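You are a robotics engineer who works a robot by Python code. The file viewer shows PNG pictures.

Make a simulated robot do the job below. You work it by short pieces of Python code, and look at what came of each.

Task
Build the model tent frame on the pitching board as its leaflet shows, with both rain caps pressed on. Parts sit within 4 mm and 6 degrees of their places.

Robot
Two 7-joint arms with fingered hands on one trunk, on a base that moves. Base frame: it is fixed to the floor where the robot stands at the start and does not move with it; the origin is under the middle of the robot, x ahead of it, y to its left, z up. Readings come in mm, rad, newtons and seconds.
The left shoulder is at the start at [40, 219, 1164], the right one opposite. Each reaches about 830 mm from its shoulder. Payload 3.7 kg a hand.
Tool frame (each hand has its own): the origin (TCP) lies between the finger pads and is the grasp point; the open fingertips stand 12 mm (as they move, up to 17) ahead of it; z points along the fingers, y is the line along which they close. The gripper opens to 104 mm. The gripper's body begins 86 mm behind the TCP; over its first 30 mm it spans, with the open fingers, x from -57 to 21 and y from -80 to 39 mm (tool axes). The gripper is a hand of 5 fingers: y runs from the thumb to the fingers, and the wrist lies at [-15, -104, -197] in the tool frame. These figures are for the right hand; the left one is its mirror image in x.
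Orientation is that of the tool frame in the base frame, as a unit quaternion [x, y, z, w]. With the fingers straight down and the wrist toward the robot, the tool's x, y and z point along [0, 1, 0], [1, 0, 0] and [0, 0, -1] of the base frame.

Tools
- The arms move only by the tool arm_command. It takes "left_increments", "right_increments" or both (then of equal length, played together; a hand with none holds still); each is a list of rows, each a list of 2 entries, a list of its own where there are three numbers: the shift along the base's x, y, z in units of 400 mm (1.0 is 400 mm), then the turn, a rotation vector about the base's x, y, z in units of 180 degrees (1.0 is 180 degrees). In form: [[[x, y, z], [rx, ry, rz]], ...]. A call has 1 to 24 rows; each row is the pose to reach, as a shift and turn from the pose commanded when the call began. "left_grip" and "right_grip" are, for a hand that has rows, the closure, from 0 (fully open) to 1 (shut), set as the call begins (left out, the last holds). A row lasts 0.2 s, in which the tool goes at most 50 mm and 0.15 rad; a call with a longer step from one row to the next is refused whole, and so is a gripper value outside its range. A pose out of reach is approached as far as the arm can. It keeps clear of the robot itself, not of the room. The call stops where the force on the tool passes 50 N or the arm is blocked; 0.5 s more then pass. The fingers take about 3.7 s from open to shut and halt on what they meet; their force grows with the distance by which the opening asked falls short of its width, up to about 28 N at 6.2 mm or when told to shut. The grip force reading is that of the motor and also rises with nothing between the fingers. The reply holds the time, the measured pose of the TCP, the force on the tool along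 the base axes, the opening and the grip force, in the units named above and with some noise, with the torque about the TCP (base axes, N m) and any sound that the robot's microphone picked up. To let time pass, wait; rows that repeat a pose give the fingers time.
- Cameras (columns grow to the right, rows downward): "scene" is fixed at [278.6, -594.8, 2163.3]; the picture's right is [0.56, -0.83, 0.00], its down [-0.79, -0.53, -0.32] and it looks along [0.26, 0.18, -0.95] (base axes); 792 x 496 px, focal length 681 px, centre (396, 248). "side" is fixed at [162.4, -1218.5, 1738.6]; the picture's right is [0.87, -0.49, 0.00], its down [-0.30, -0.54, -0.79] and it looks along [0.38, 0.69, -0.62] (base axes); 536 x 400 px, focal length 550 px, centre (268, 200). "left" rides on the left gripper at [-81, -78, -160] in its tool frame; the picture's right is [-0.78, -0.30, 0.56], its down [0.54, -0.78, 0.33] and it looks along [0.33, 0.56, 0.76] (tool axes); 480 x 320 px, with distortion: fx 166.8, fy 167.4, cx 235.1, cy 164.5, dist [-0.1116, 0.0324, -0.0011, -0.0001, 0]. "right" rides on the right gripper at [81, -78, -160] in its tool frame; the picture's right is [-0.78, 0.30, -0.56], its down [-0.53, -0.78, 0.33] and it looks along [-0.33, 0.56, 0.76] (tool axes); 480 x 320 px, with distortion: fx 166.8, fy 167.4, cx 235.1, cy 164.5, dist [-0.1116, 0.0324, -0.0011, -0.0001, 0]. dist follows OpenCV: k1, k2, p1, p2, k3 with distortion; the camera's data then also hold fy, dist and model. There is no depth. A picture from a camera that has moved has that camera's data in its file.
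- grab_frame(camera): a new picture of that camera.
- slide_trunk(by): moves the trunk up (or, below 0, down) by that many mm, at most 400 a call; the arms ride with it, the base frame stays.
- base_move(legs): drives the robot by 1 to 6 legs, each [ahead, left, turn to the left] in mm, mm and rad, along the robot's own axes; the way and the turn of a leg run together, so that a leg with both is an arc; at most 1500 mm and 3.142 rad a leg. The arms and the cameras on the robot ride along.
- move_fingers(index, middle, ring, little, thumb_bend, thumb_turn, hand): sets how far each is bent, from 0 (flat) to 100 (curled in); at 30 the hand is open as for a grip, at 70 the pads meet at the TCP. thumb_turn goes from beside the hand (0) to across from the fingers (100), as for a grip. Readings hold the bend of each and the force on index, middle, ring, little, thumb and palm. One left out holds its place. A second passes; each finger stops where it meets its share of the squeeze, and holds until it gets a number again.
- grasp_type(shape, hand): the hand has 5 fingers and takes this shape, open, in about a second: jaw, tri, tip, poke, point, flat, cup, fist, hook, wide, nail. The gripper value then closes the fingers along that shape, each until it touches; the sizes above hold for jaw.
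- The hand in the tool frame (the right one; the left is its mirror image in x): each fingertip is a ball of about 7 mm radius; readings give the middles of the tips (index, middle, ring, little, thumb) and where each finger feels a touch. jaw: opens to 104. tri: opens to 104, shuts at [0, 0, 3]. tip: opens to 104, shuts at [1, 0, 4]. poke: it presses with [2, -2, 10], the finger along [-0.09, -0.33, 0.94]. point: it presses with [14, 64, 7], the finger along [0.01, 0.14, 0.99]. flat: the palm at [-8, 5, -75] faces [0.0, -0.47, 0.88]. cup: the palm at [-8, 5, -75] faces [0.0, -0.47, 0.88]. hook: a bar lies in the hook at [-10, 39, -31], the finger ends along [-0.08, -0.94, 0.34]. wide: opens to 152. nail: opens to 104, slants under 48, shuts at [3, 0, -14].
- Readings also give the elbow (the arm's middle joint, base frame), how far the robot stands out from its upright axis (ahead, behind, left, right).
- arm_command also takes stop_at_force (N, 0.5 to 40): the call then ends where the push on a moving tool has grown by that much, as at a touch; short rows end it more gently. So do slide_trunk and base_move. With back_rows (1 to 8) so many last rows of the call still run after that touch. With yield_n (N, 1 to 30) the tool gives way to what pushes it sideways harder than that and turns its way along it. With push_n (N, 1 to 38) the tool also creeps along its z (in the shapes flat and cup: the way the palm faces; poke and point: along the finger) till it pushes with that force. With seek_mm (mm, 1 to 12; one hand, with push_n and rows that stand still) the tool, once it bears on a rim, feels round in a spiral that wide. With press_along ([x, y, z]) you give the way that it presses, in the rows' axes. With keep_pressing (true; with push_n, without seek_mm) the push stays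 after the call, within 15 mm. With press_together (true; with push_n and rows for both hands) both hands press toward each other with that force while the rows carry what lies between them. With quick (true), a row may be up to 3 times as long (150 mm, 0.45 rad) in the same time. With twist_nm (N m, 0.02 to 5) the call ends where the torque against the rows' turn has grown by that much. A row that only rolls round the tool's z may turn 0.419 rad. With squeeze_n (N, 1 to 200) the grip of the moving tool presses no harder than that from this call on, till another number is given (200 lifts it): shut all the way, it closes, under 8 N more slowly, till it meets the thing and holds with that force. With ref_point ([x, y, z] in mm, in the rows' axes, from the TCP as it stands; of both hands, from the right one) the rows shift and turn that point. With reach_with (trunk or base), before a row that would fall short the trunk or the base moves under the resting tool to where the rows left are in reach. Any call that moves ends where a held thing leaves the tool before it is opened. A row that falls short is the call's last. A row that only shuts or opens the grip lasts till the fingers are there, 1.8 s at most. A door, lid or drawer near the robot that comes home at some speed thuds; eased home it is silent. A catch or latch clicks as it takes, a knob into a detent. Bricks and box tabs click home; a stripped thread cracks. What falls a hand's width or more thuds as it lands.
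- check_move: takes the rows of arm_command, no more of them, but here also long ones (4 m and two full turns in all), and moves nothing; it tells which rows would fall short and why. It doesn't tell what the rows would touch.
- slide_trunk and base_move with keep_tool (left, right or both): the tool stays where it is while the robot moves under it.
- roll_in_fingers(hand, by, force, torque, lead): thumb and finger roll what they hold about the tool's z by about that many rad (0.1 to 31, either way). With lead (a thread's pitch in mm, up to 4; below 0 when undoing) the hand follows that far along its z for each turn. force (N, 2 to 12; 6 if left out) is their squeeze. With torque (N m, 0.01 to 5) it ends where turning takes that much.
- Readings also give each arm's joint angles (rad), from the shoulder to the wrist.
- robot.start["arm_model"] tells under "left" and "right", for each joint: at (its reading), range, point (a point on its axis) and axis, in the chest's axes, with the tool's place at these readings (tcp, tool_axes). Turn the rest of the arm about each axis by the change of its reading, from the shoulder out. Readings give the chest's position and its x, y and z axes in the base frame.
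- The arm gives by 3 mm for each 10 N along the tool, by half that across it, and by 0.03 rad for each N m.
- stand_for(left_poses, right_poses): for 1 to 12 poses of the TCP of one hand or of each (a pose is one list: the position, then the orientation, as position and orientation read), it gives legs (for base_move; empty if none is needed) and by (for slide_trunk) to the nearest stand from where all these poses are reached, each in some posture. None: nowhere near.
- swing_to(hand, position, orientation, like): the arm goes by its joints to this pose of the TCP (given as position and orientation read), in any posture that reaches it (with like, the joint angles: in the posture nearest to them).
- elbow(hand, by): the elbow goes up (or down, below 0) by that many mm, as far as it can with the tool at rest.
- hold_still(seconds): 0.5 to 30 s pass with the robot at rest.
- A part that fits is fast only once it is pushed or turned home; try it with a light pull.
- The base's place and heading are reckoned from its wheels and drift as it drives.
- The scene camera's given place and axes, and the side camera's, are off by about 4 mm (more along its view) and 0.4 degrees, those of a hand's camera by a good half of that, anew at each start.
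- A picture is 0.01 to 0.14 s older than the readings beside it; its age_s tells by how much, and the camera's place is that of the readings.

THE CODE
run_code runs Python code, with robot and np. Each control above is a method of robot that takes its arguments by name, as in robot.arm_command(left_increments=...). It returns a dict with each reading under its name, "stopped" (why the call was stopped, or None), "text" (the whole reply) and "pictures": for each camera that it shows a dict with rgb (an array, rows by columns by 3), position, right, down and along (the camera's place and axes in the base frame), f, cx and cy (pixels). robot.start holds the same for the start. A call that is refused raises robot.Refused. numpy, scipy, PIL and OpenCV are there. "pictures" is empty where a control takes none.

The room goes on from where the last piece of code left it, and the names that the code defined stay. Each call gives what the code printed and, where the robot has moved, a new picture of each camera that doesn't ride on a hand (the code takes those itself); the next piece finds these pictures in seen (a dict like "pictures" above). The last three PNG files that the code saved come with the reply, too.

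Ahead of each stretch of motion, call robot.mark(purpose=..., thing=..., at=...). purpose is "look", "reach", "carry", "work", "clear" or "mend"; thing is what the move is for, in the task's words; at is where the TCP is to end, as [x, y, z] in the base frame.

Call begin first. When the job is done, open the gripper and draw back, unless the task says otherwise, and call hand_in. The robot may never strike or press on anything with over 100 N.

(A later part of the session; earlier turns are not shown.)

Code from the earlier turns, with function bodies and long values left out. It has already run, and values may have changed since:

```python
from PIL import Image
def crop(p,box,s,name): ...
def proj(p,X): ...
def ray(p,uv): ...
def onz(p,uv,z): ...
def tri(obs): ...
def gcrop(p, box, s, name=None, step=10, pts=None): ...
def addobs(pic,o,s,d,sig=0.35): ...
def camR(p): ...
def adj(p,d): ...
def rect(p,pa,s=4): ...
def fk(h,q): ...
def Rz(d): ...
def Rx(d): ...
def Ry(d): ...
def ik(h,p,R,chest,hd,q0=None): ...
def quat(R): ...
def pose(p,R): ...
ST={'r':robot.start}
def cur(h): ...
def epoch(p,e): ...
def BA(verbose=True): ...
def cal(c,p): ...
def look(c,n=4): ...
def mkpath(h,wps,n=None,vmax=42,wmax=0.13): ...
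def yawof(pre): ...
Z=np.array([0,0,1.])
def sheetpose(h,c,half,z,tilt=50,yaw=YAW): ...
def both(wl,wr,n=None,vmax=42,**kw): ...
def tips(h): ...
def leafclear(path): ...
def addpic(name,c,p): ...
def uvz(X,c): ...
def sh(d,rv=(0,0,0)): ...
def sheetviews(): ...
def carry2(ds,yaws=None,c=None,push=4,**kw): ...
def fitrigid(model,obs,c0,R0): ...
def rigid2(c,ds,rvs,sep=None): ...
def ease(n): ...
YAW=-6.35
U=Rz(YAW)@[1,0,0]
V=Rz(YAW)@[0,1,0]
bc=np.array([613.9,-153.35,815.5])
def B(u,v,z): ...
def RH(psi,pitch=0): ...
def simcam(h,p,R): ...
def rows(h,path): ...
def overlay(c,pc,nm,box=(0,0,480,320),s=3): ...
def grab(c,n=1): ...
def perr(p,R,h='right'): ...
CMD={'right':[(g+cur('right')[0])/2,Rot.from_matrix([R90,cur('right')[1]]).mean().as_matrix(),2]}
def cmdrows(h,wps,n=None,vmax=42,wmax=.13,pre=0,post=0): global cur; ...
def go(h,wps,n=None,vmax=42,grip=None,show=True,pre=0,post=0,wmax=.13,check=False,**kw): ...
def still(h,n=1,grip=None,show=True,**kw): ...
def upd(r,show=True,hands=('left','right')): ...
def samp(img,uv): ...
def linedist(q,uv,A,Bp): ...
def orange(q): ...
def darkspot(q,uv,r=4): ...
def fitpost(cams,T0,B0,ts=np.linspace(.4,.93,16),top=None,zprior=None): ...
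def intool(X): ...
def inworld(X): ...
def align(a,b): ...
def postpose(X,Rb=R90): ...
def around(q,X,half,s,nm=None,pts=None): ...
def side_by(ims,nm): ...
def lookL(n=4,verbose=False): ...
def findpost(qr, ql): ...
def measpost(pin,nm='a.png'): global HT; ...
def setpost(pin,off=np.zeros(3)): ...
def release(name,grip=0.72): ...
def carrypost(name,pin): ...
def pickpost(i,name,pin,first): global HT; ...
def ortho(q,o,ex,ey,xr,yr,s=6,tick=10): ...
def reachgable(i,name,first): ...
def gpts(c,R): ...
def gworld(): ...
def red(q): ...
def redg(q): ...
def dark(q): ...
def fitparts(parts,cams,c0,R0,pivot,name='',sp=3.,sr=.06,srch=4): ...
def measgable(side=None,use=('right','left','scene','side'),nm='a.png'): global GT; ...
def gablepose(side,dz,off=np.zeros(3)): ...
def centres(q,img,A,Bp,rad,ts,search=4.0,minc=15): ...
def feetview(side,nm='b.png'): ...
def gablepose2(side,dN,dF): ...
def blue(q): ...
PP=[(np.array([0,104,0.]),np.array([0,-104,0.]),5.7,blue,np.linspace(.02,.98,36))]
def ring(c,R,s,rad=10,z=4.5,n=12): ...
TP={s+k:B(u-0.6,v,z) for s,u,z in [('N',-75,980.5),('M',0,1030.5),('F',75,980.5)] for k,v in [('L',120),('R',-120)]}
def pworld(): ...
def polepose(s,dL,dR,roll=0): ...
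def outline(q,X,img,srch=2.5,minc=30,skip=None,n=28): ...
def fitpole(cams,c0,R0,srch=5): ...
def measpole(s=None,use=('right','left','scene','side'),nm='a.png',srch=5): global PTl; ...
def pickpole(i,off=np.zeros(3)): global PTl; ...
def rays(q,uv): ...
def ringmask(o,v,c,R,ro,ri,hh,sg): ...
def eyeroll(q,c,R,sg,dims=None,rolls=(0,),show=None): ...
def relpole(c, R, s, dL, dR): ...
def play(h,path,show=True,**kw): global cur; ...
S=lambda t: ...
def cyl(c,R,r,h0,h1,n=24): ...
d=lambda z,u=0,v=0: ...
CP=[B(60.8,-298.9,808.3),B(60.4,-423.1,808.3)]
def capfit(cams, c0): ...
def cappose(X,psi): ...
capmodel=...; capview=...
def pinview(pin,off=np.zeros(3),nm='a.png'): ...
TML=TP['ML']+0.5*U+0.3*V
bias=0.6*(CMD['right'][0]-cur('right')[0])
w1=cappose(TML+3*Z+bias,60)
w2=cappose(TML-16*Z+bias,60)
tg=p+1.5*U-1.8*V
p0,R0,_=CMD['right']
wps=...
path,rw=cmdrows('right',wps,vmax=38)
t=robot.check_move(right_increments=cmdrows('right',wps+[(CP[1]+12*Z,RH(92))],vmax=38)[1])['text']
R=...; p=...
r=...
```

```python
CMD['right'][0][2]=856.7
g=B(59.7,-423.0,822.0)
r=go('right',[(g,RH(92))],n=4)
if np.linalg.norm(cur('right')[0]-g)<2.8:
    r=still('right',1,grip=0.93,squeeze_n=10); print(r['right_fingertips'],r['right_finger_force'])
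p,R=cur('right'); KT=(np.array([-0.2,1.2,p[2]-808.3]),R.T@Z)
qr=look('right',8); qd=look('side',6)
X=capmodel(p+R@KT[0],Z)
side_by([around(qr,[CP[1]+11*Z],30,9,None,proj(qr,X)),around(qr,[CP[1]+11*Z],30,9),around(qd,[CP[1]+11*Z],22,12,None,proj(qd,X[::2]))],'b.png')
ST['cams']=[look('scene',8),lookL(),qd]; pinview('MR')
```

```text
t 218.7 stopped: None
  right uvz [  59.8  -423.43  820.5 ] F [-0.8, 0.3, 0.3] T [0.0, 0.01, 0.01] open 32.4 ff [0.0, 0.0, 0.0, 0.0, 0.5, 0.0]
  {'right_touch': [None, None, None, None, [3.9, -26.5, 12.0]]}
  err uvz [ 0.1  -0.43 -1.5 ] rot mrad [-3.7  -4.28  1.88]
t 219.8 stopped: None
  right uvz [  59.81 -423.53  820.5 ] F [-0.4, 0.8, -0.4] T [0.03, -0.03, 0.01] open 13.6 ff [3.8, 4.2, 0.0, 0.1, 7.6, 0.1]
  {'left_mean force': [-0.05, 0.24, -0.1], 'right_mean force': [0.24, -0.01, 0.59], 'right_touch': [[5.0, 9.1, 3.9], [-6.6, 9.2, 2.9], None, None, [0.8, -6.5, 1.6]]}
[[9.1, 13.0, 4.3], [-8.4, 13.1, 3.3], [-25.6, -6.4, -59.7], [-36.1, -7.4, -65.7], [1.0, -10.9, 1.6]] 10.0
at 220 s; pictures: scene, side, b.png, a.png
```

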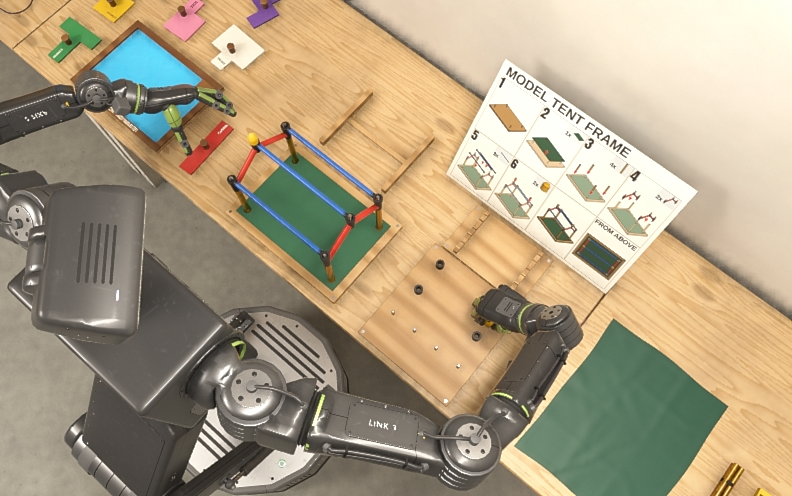

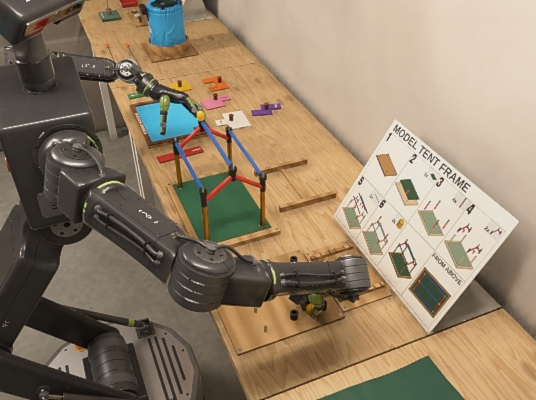

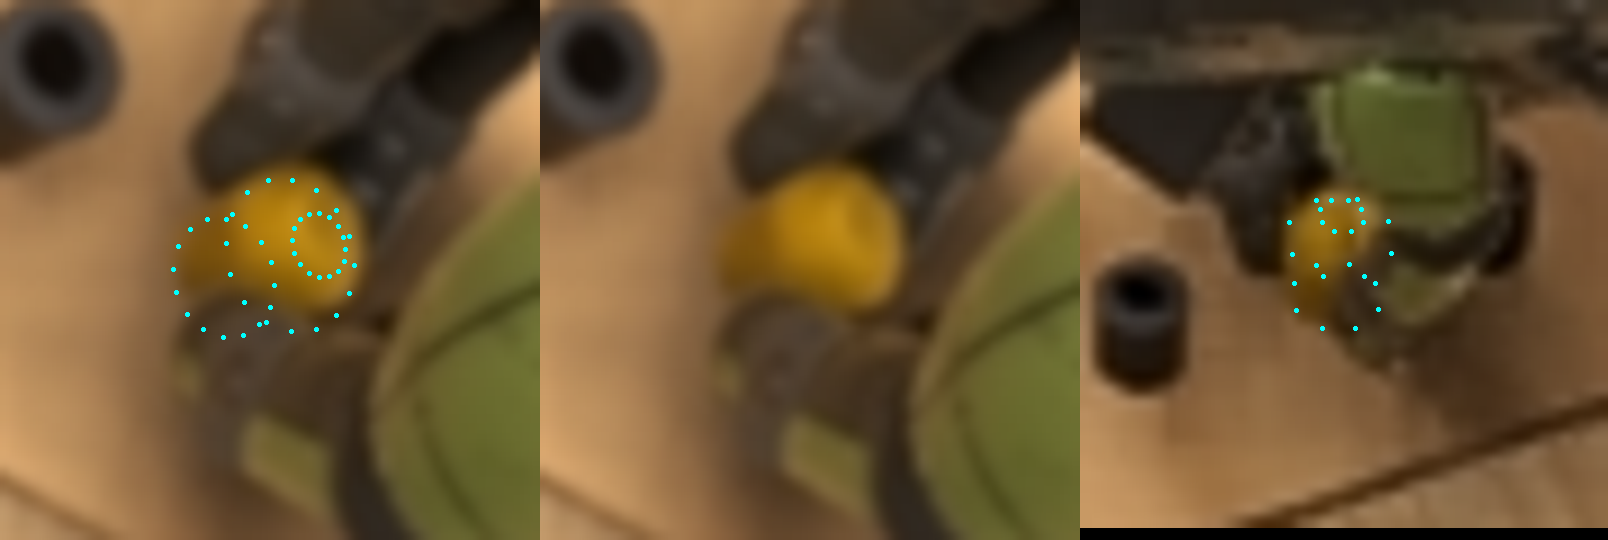

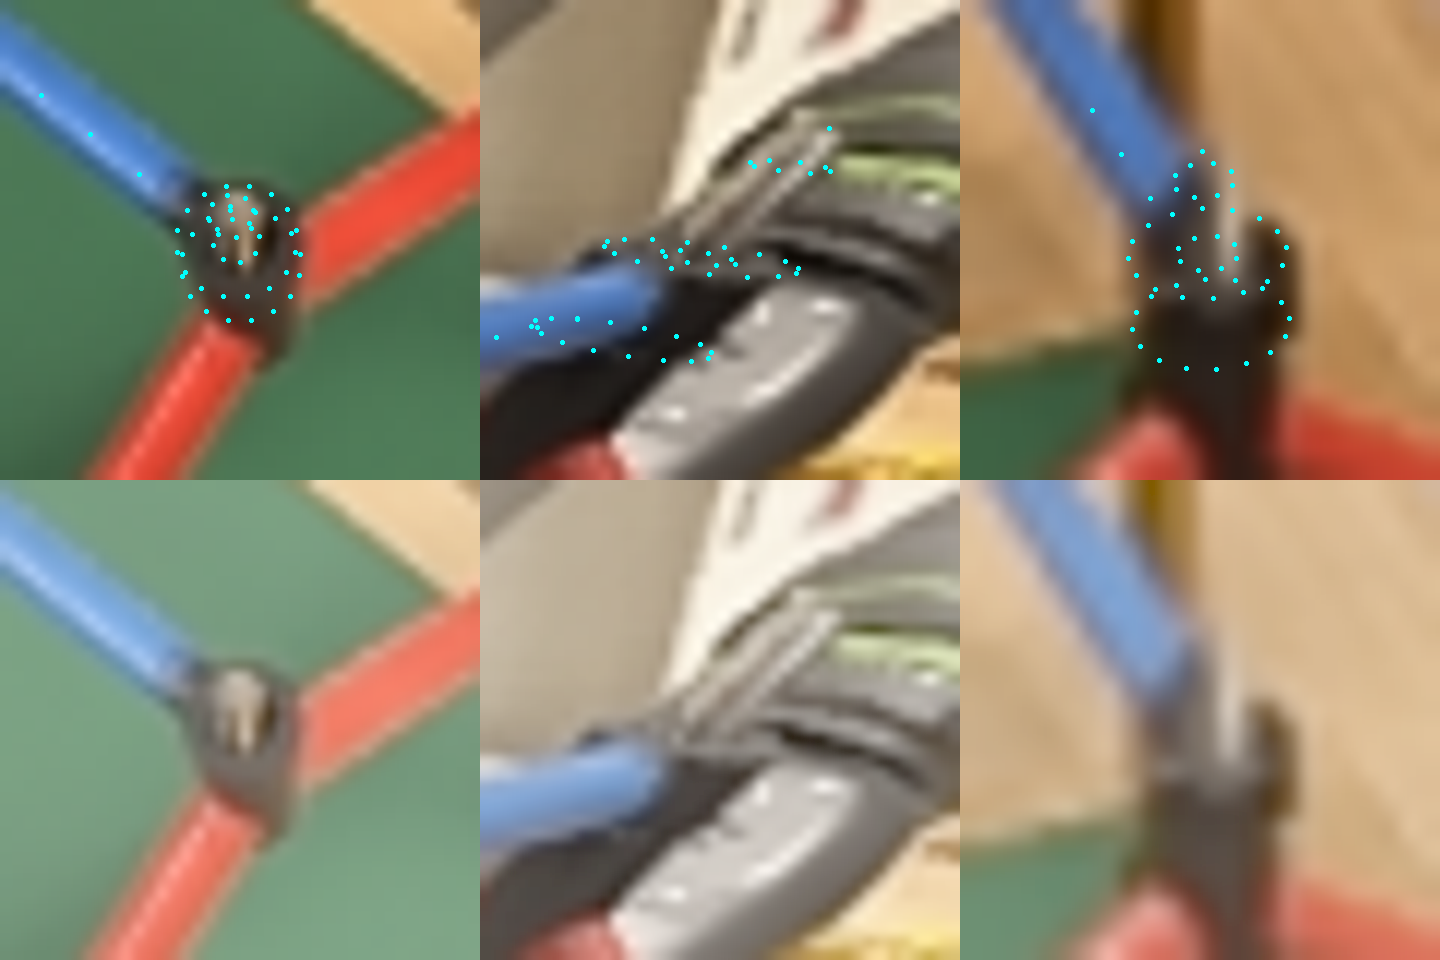

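```python
KT=(np.array([0.0,2.7,12.2]),KT[1])
TMR=TP['MR']+0.8*U+0.3*V
pg,Rg=cappose(TMR+9*Z,90)
p0,R0,_=CMD['right']
wps=[(p0+45*Z,R0),(B(52,-385,950),RH(92)),(B(35,-290,1045),RH(91)),(B(12,-175,1085),RH(90)),(pg+18*Z,Rg),(pg,Rg)]
path,rw=cmdrows('right',wps,vmax=36)
print(len(rw)); t=robot.check_move(right_increments=cmdrows('right',wps+[(pg-30*Z,Rg)],vmax=36)[1])['text']; print(t)
for p,R in path: print(uvz(p,bc))
if t.startswith('every'):
    robot.mark(purpose='carry',thing='second rain cap',at=(pg-23*Z).tolist())
    r=go('right',wps,vmax=36); print(r['right_fingertips'])
    capview('MR'); pinview('MR',np.array([.8,.3,0]))
```

```text
15
every row is in reach
right fingertips at the last pose, as now bent (base frame): [[593.0, -263.0, 1017.0], [611.0, -265.0, 1018.0], [624.0, -286.0, 1081.0], [635.0, -287.0, 1087.0], [598.0, -287.0, 1019.0]]
[  59.73 -423.14  838.51]
[  59.67 -422.84  872.53]
[  57.57 -412.71  904.75]
[  54.08 -395.55  933.9 ]
[  50.46 -376.84  962.09]
[  46.74 -355.99  988.7 ]
[  42.66 -332.66 1013.11]
[  38.05 -306.65 1034.52]
[  32.69 -277.76 1051.61]
[  26.85 -247.65 1066.35]
[  20.59 -216.38 1078.14]
[  13.85 -183.73 1084.64]
[   6.62 -150.65 1082.5 ]
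[   0.15 -122.35 1068.73]
[   0.15 -122.35 1051.71]
t 223.3 stopped: None
  right uvz [   0.7  -122.93 1051.5 ] F [0.0, 0.8, -0.7] T [0.02, 0.03, 0.01] open 13.2 ff [3.8, 4.0, 0.0, 0.1, 7.6, 0.1]
  {'right_touch': [[4.5, 9.0, 2.7], [-6.5, 8.9, 3.0], None, None, [2.0, -6.2, 1.1]]}
  err uvz [ 0.55 -0.57 -0.21] rot mrad [-2.03  1.82  0.71]
[[9.1, 13.0, 4.3], [-8.4, 13.1, 3.3], [-25.0, -3.8, -65.5], [-36.7, -4.9, -71.1], [-0.1, -12.5, 2.2]]
cap bottom uvz [   0.73 -120.3  1039.28]
at 223 s; pictures: scene, side, b.png, a.png
```

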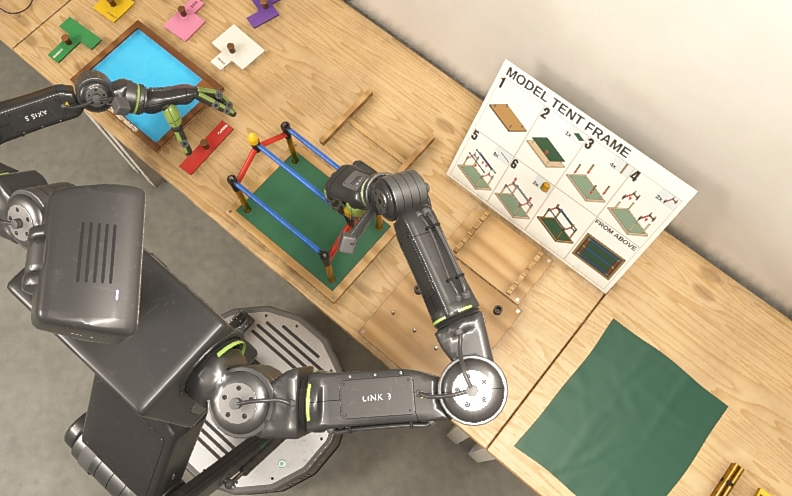

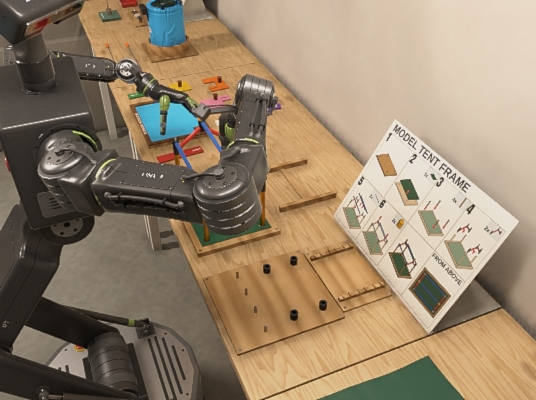

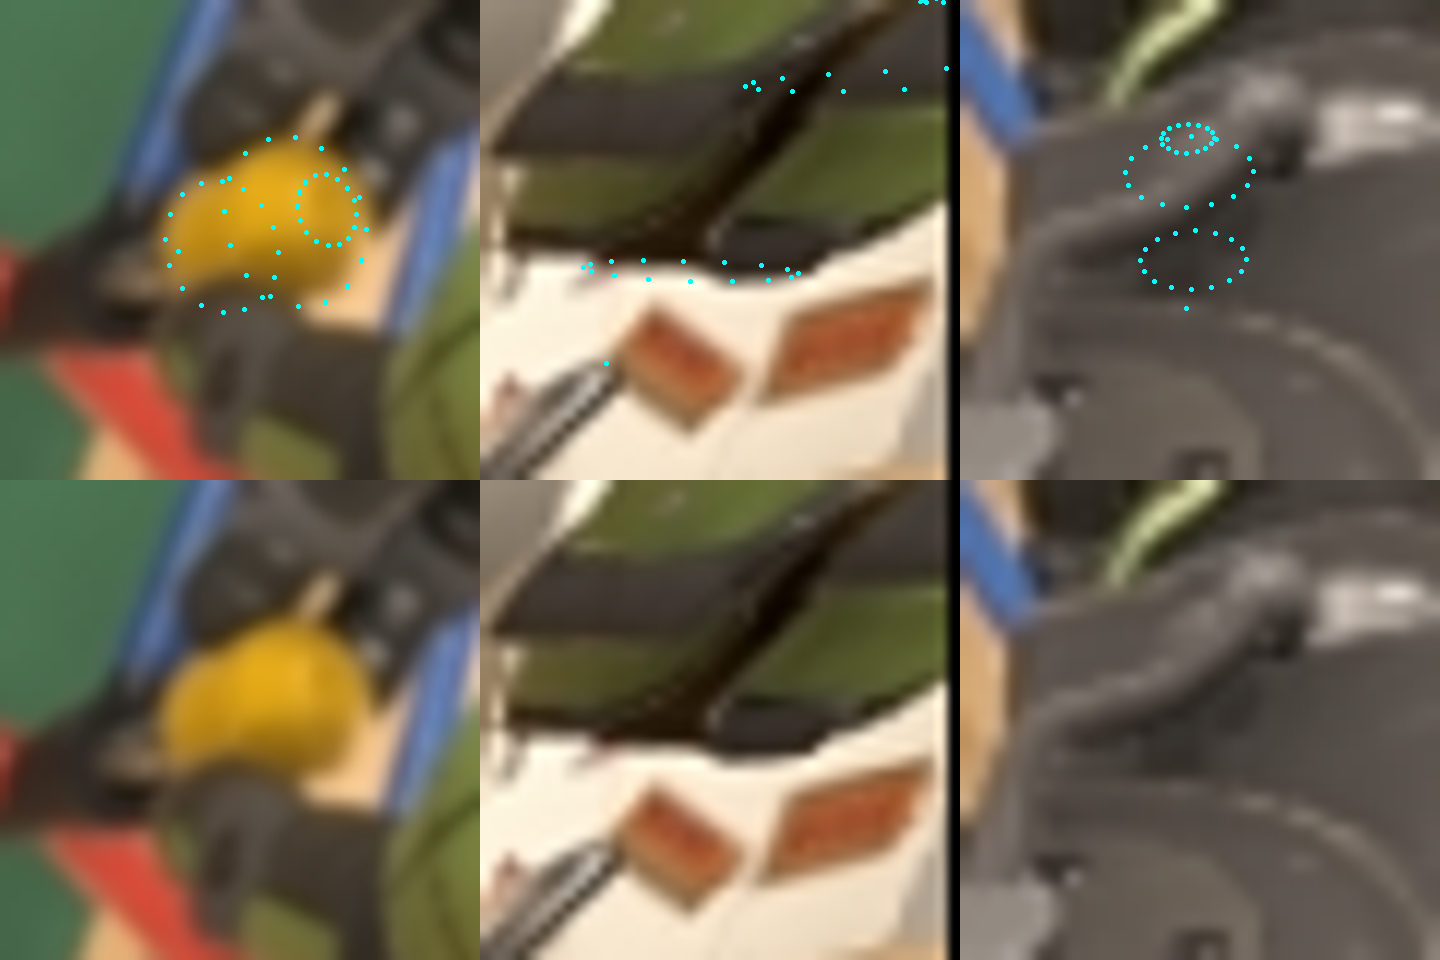

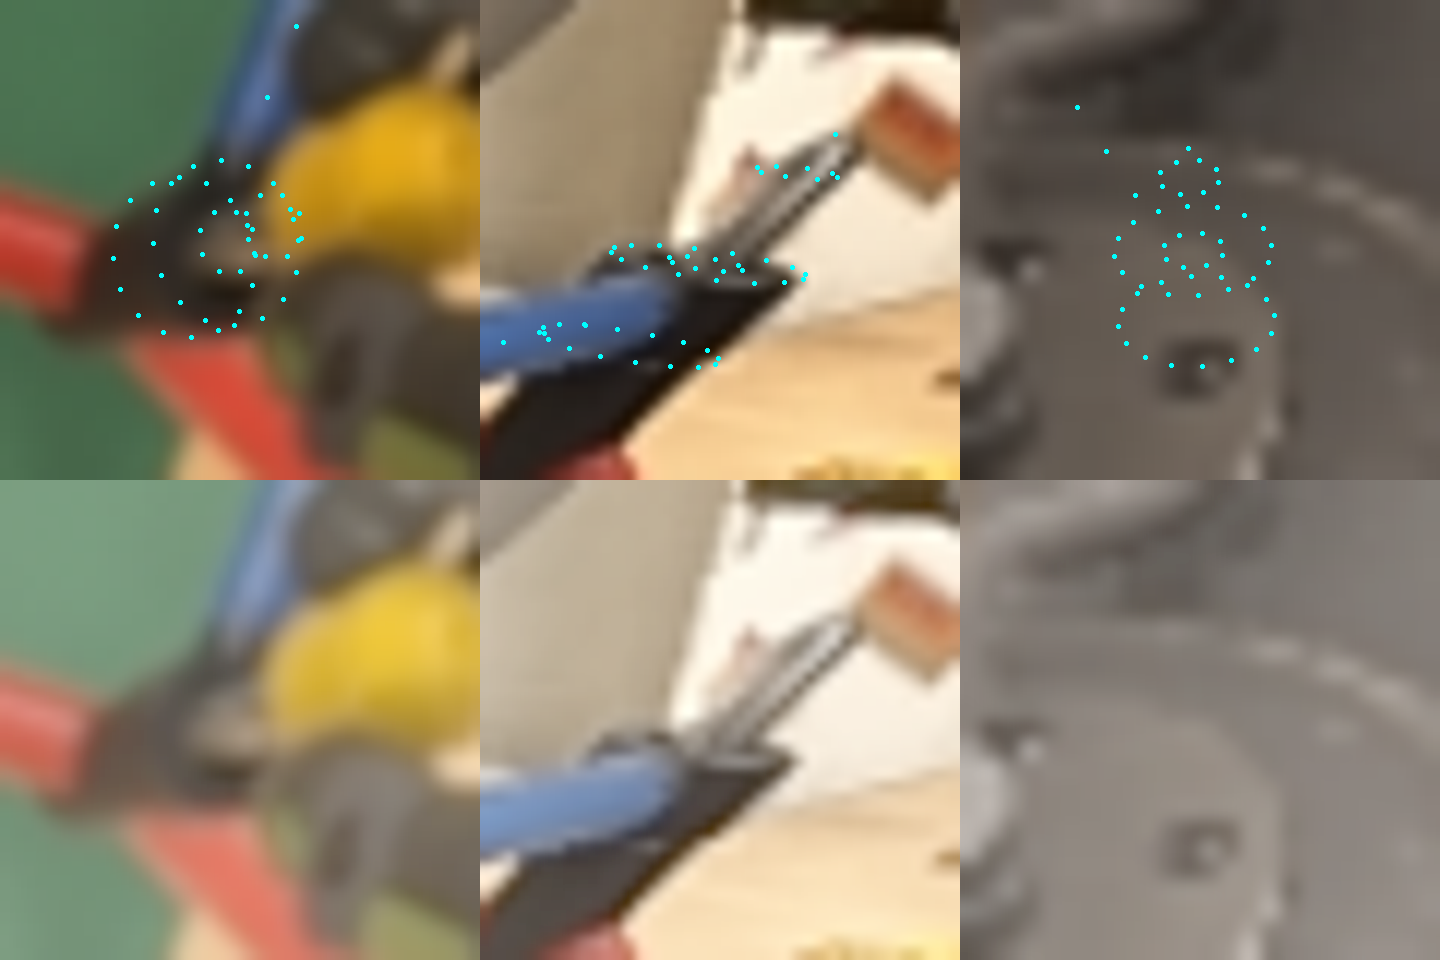

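```python
p0,R0,_=CMD['right']
r=go('right',[(p0-25*Z+0.2*U,R0)],n=8,stop_at_force=3); print(r['right_fingertips']); print(r.get('heard'))
capview('MR')
```

```text
t 225.9 stopped: stopped in row 8 (right hand): the force on the tool changed by as much as was asked; the commanded pose now lies on the row's line, as far along as the tool got
  right uvz [   1.32 -123.06 1028.1 ] F [-0.5, 0.6, 0.6] T [0.04, -0.03, 0.0] open 13.2 ff [3.8, 4.9, 0.0, 0.0, 7.7, 0.1]
  {'right_touch': [[5.5, 8.1, 4.2], [-5.7, 8.3, 2.4], None, None, [1.5, -7.1, 2.0]], 'heard': 'snap'}
[[9.2, 11.5, 3.4], [-9.0, 12.5, 3.0], [-25.0, -3.8, -65.5], [-36.7, -4.9, -71.1], [-0.1, -12.6, 1.2]]
snap
cap bottom uvz [   1.34 -120.41 1015.89]
at 226 s; pictures: scene, side, b.png
```

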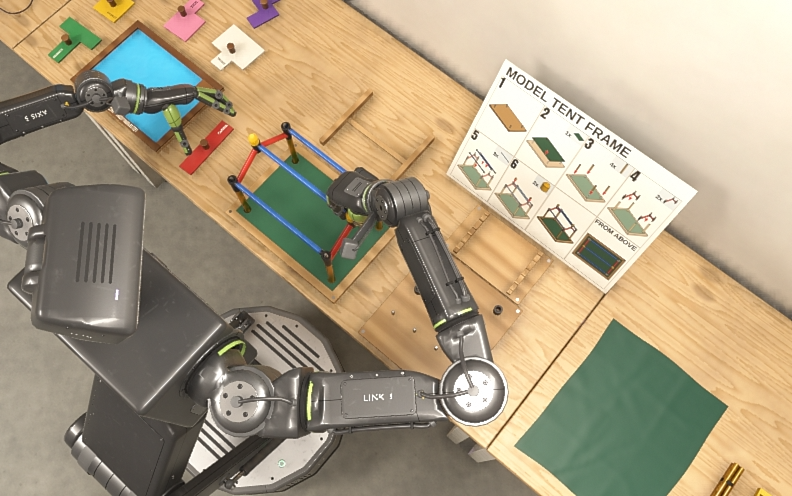

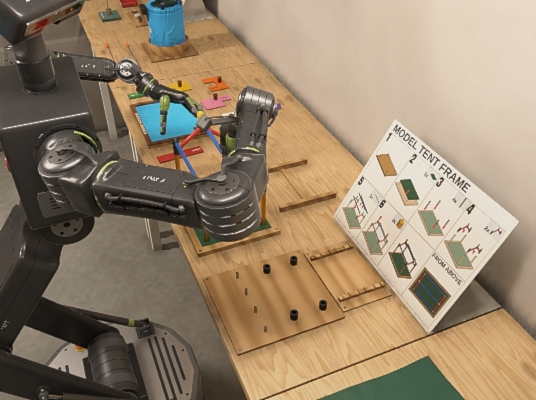

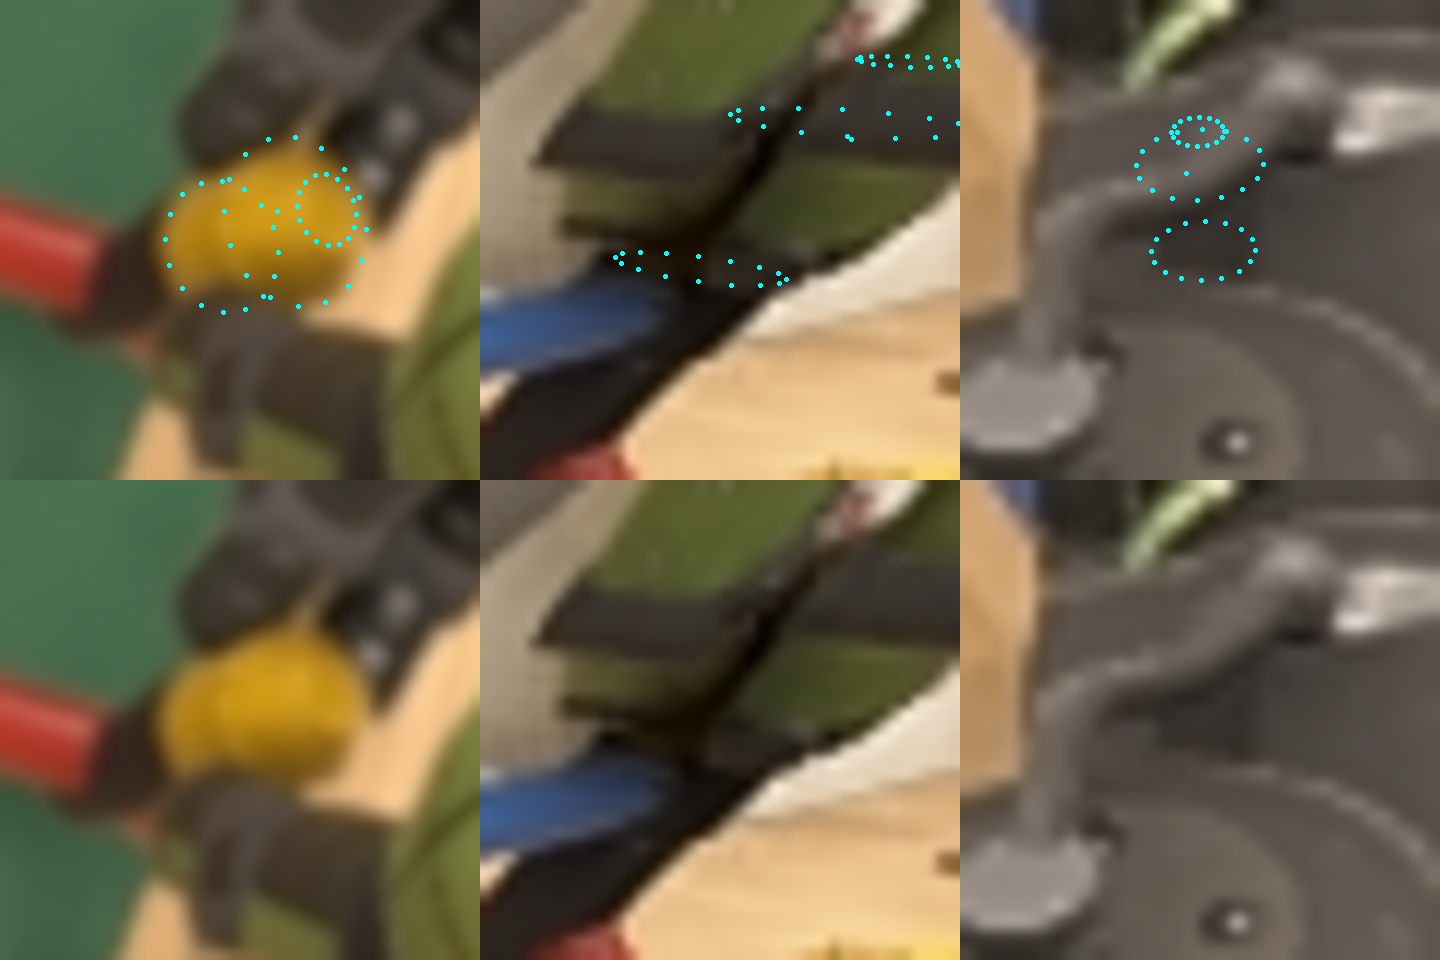

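```python
p,R,_=CMD['right']
tg=p-1.0*U+0.8*V
robot.mark(purpose='work',thing='second rain cap',at=tg.tolist())
r=go('right',[(tg,R)],n=2,post=1,push_n=8); print(r['right_fingertips'],r.get('heard'))
p0,R0=cur('right')
wps=[(p0+50*Z,R0),(B(0,-190,1100),RH(85)),(B(-10,-330,1060),RH(75))]
print(robot.check_move(right_increments=cmdrows('right',wps,vmax=38)[1])['text'])
```

```text
t 226.8 stopped: None
  right uvz [   0.53 -121.44 1027.2 ] F [-0.9, -0.6, 5.7] T [0.03, 0.06, -0.01] open 13.7 ff [4.3, 5.3, 0.1, 0.1, 8.5, 0.1]
  {'right_touch': [[5.6, 8.0, 4.0], [-6.1, 7.9, 3.3], None, None, [0.5, -7.8, 2.1]]}
[[8.6, 12.0, 2.7], [-8.5, 12.1, 1.6], [-25.0, -3.8, -65.5], [-36.7, -4.9, -71.1], [-0.1, -12.6, 1.2]] None
every row is in reach
right fingertips at the last pose, as now bent (base frame): [[563.0, -467.0, 1054.0], [580.0, -474.0, 1055.0], [589.0, -495.0, 1123.0], [600.0, -500.0, 1129.0], [562.0, -494.0, 1055.0]]
at 227 s; pictures: scene, side
```

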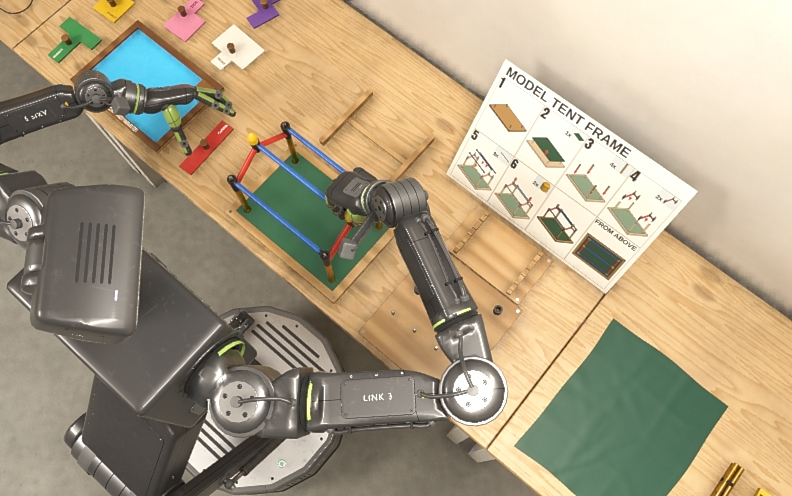

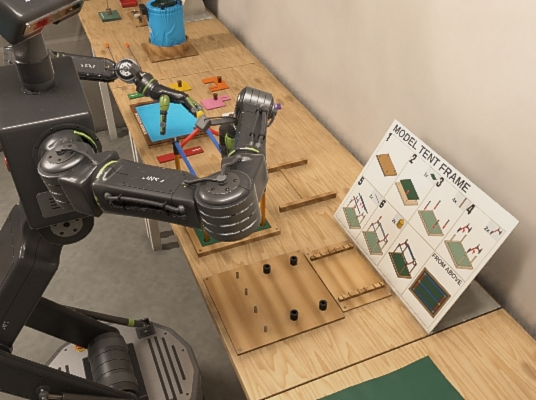

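```python
r=release('second rain cap',0.70)
p0,R0=cur('right'); CMD['right']=[p0-2*Z,R0,1]
wps=[(p0+50*Z,R0),(B(10,-190,1095),RH(90)),(B(30,-300,1050),RH(90)),(B(40,-370,970),RH(90))]
t=robot.check_move(right_increments=cmdrows('right',wps,vmax=38)[1])['text']; print(t)
if t.startswith('every') and r['right_opening']>26:
    robot.mark(purpose='clear',thing='finished tent frame',at=wps[-1][0].tolist())
    r=go('right',wps,vmax=38,grip=0.0)
    qr=look('right',8); ql=lookL(); qd=look('side',8); qs=look('scene',8)
    side_by([Image.fromarray(q['rgb']).resize((840,560),Image.LANCZOS) for q in (ql,qr)],'a.png')
    side_by([around(qs,[bc+110*Z],105,4),around(qd,[bc+110*Z],84,5)],'b.png')
```

```text
t 229.7 stopped: None
  right uvz [   0.58 -121.83 1027.6 ] F [-0.2, 0.2, -0.1] T [-0.03, -0.02, -0.01] open 32.2 ff [0.1, 0.1, 0.1, 0.0, 0.0, 0.1]
  {'left_mean force': [-0.15, 0.15, -0.24], 'right_mean force': [-0.01, 0.11, 0.28]}
every row is in reach
right fingertips at the last pose, as now bent (base frame): [[606.0, -503.0, 963.0], [623.0, -505.0, 964.0], [636.0, -536.0, 1022.0], [648.0, -539.0, 1029.0], [610.0, -551.0, 964.0]]
t 233.0 stopped: None
  right uvz [  36.99 -367.61  967.5 ] F [-0.2, 0.2, -0.1] T [-0.01, -0.01, 0.01] open 97.2 ff [0.0, 0.1, 0.0, 0.0, 0.0, 0.0]
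  err uvz [-3.01  2.39 -2.5 ] rot mrad [-1.78 -4.11  0.72]
at 234 s; pictures: scene, side, a.png, b.png
```

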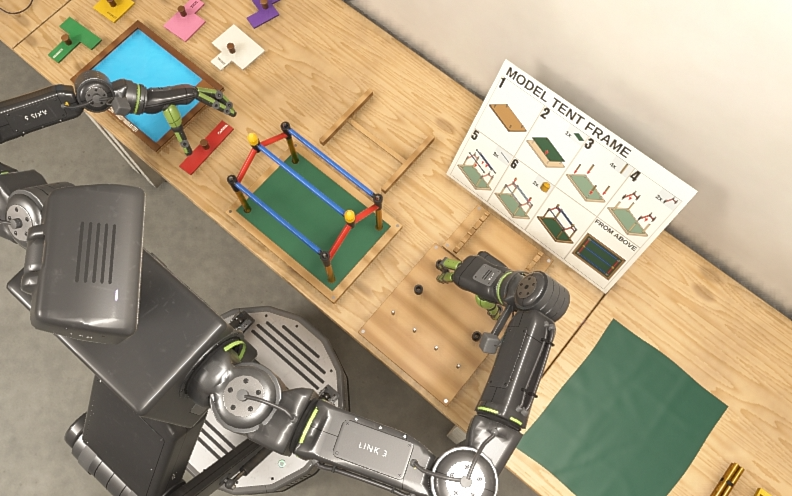

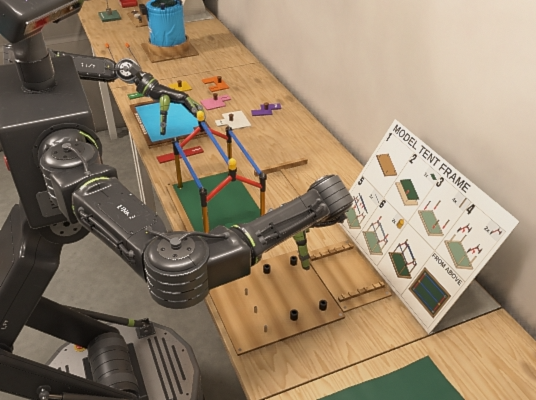

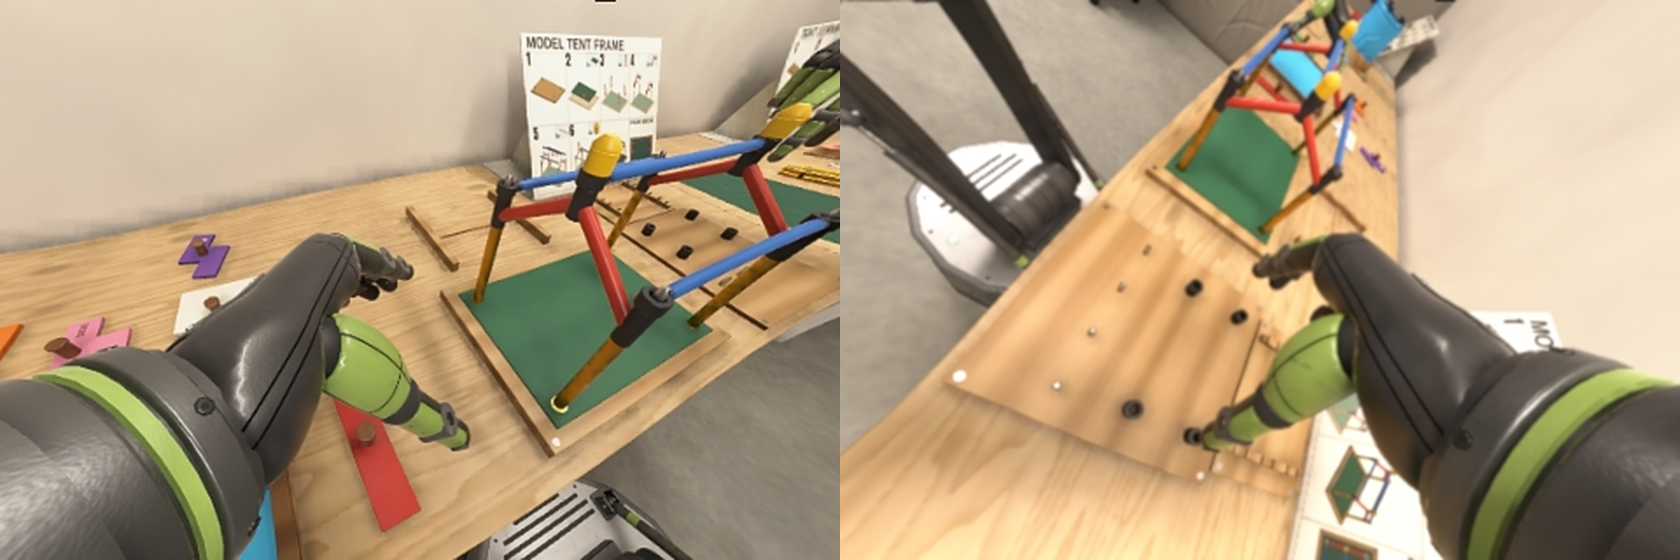

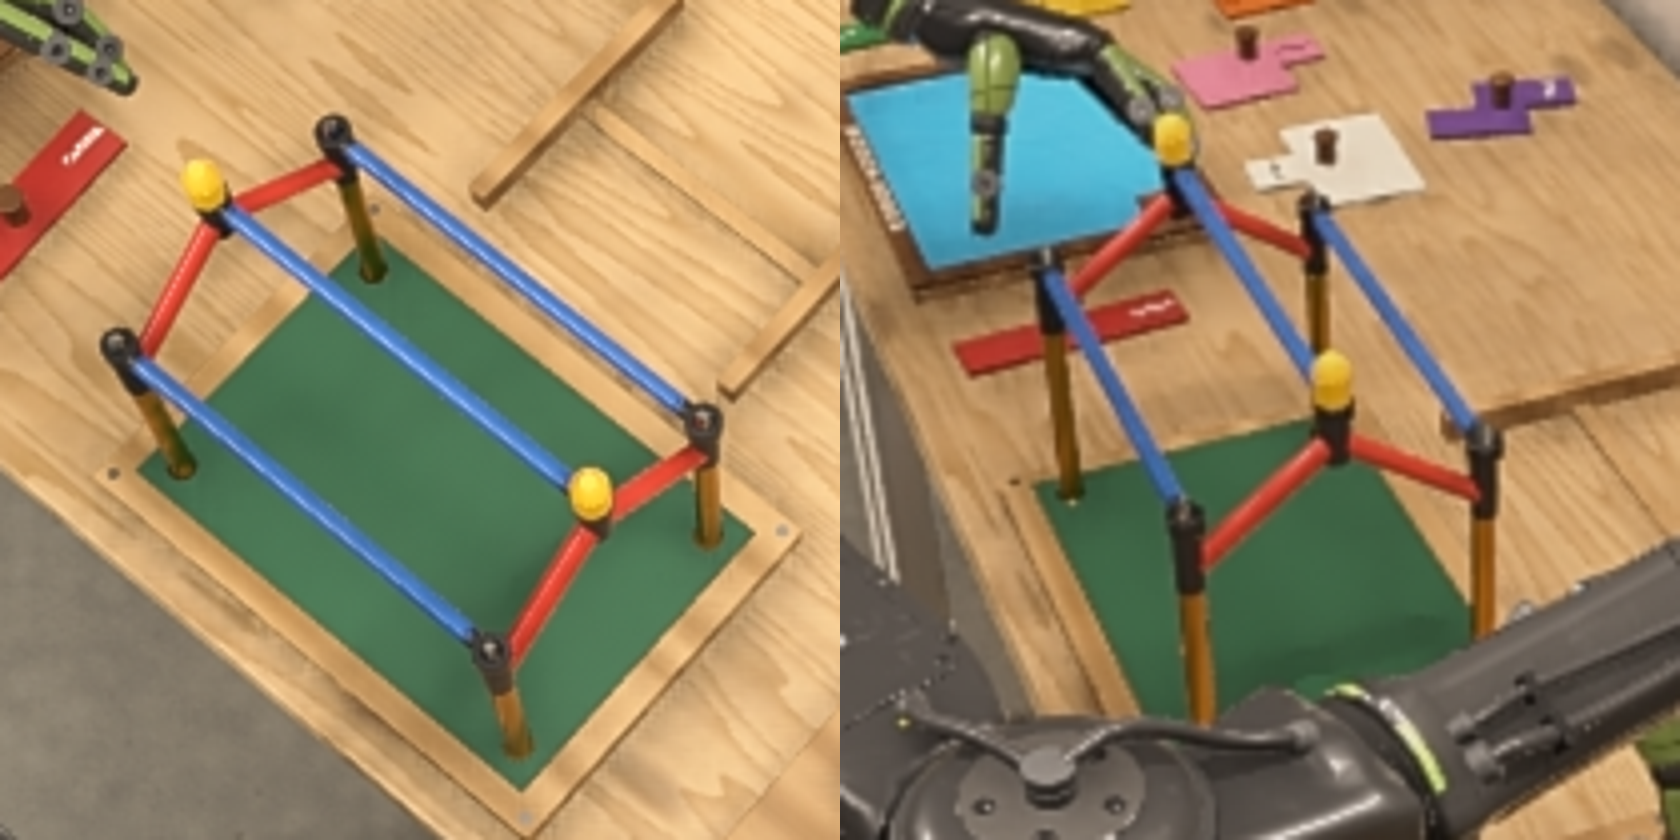

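```python
o=Image.new('RGB',(6*290,4*290))
for j,k in enumerate(['NL','ML','FL','NR','MR','FR']):
    T=TP[k]
    if k[0]=='M': X=np.vstack([capmodel(T-14.2*Z,Z,10),cyl(T,np.eye(3),9.1,-24.2,-24.2,10)]); c=T-12*Z
    else: X=cyl(T,np.eye(3),9.1,-8.5,-18.5,10); c=T-20*Z
    for i,q in enumerate((ql,qr,qd,qs)):
        h=[30,18,14,14][i]
        try: o.paste(around(q,[c],h,145/h,None,proj(q,X)),(j*290,i*290))
        except Exception as e: print(k,i,e)
o.save('a.png')
s0=robot.start['pictures']['scene']['rgb']
side_by([Image.fromarray(s0),Image.fromarray(qs['rgb'])],'b.png')
for s,z in (('N',967),('M',1011.3),('F',967)):
    c0=(TP[s+'L']+TP[s+'R'])/2; c0[2]=z
    c,R,cs=fitparts(PP,[qr,ql,qs,qd],c0,Rz(YAW),np.zeros(3),'pole',sp=1.2,srch=3)
    print(s,uvz(c+R@[0,120,0],bc),uvz(c-R@[0,120,0],bc))
```

```text
pole fit n [36, 36, 36, 36] med px [0.1, 0.11, 0.07, 0.12]
N [-74.78 120.03 966.45] [ -74.75 -119.97  967.99]
  pole fit n [24, 31, 36, 35] med px [0.54, 0.13, 0.05, 0.11]
M [  -0.17  120.03 1012.87] [   0.78 -119.96 1010.58]
  pole fit n [36, 15, 36, 36] med px [0.17, 0.12, 0.03, 0.16]
F [ 75.57 120.08 967.53] [  75.88 -119.92  966.11]
at 234 s; pictures: a.png, b.png
```

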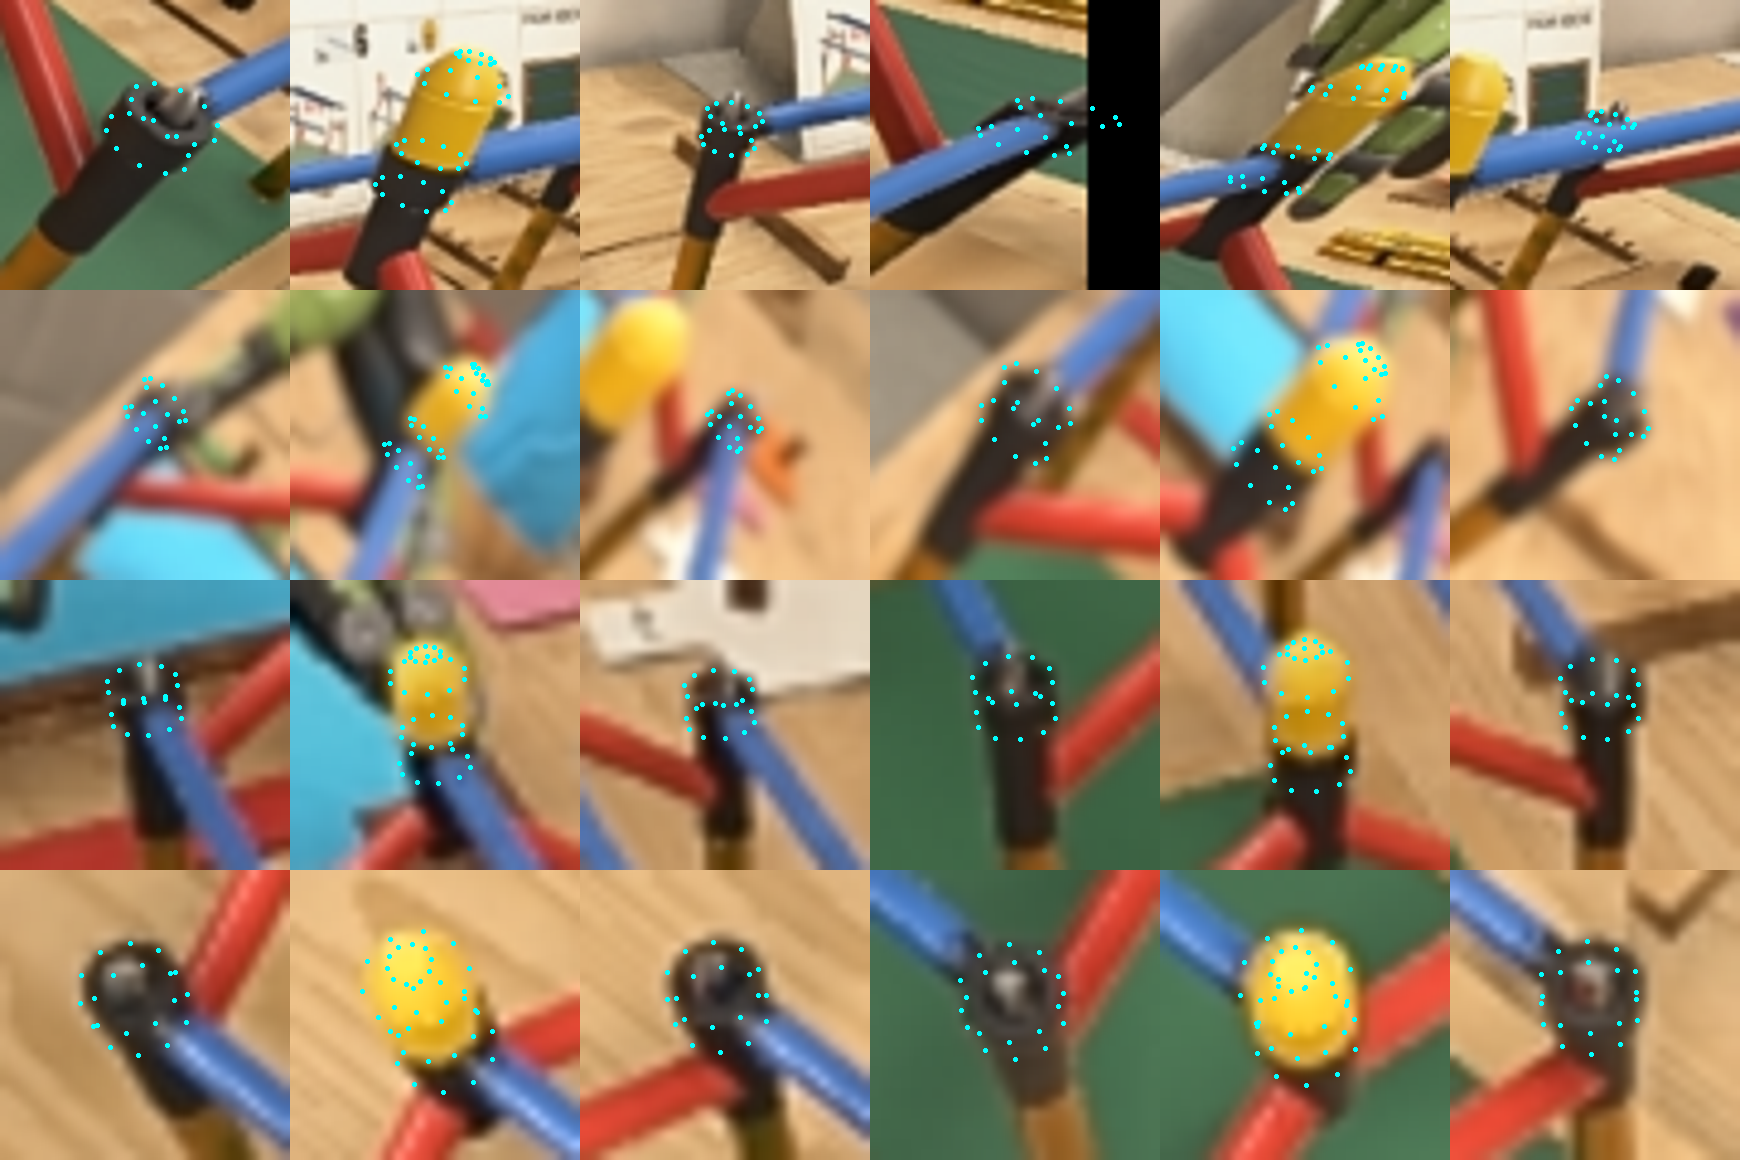

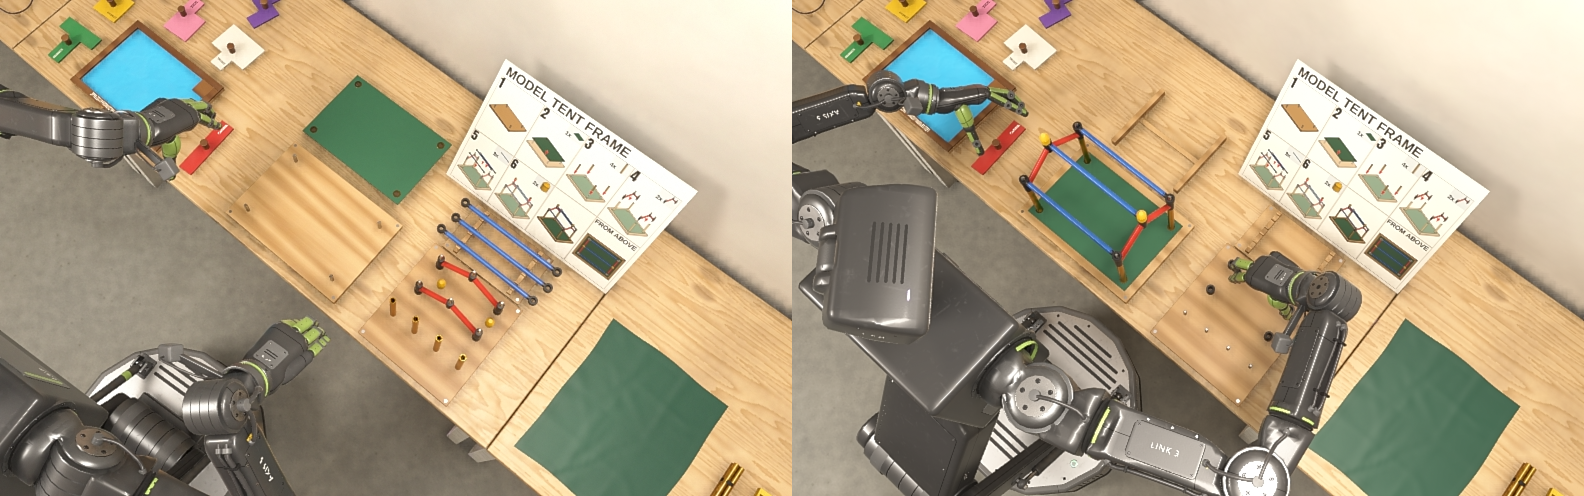

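Request:
hand_in()

```text
Handed in.
```

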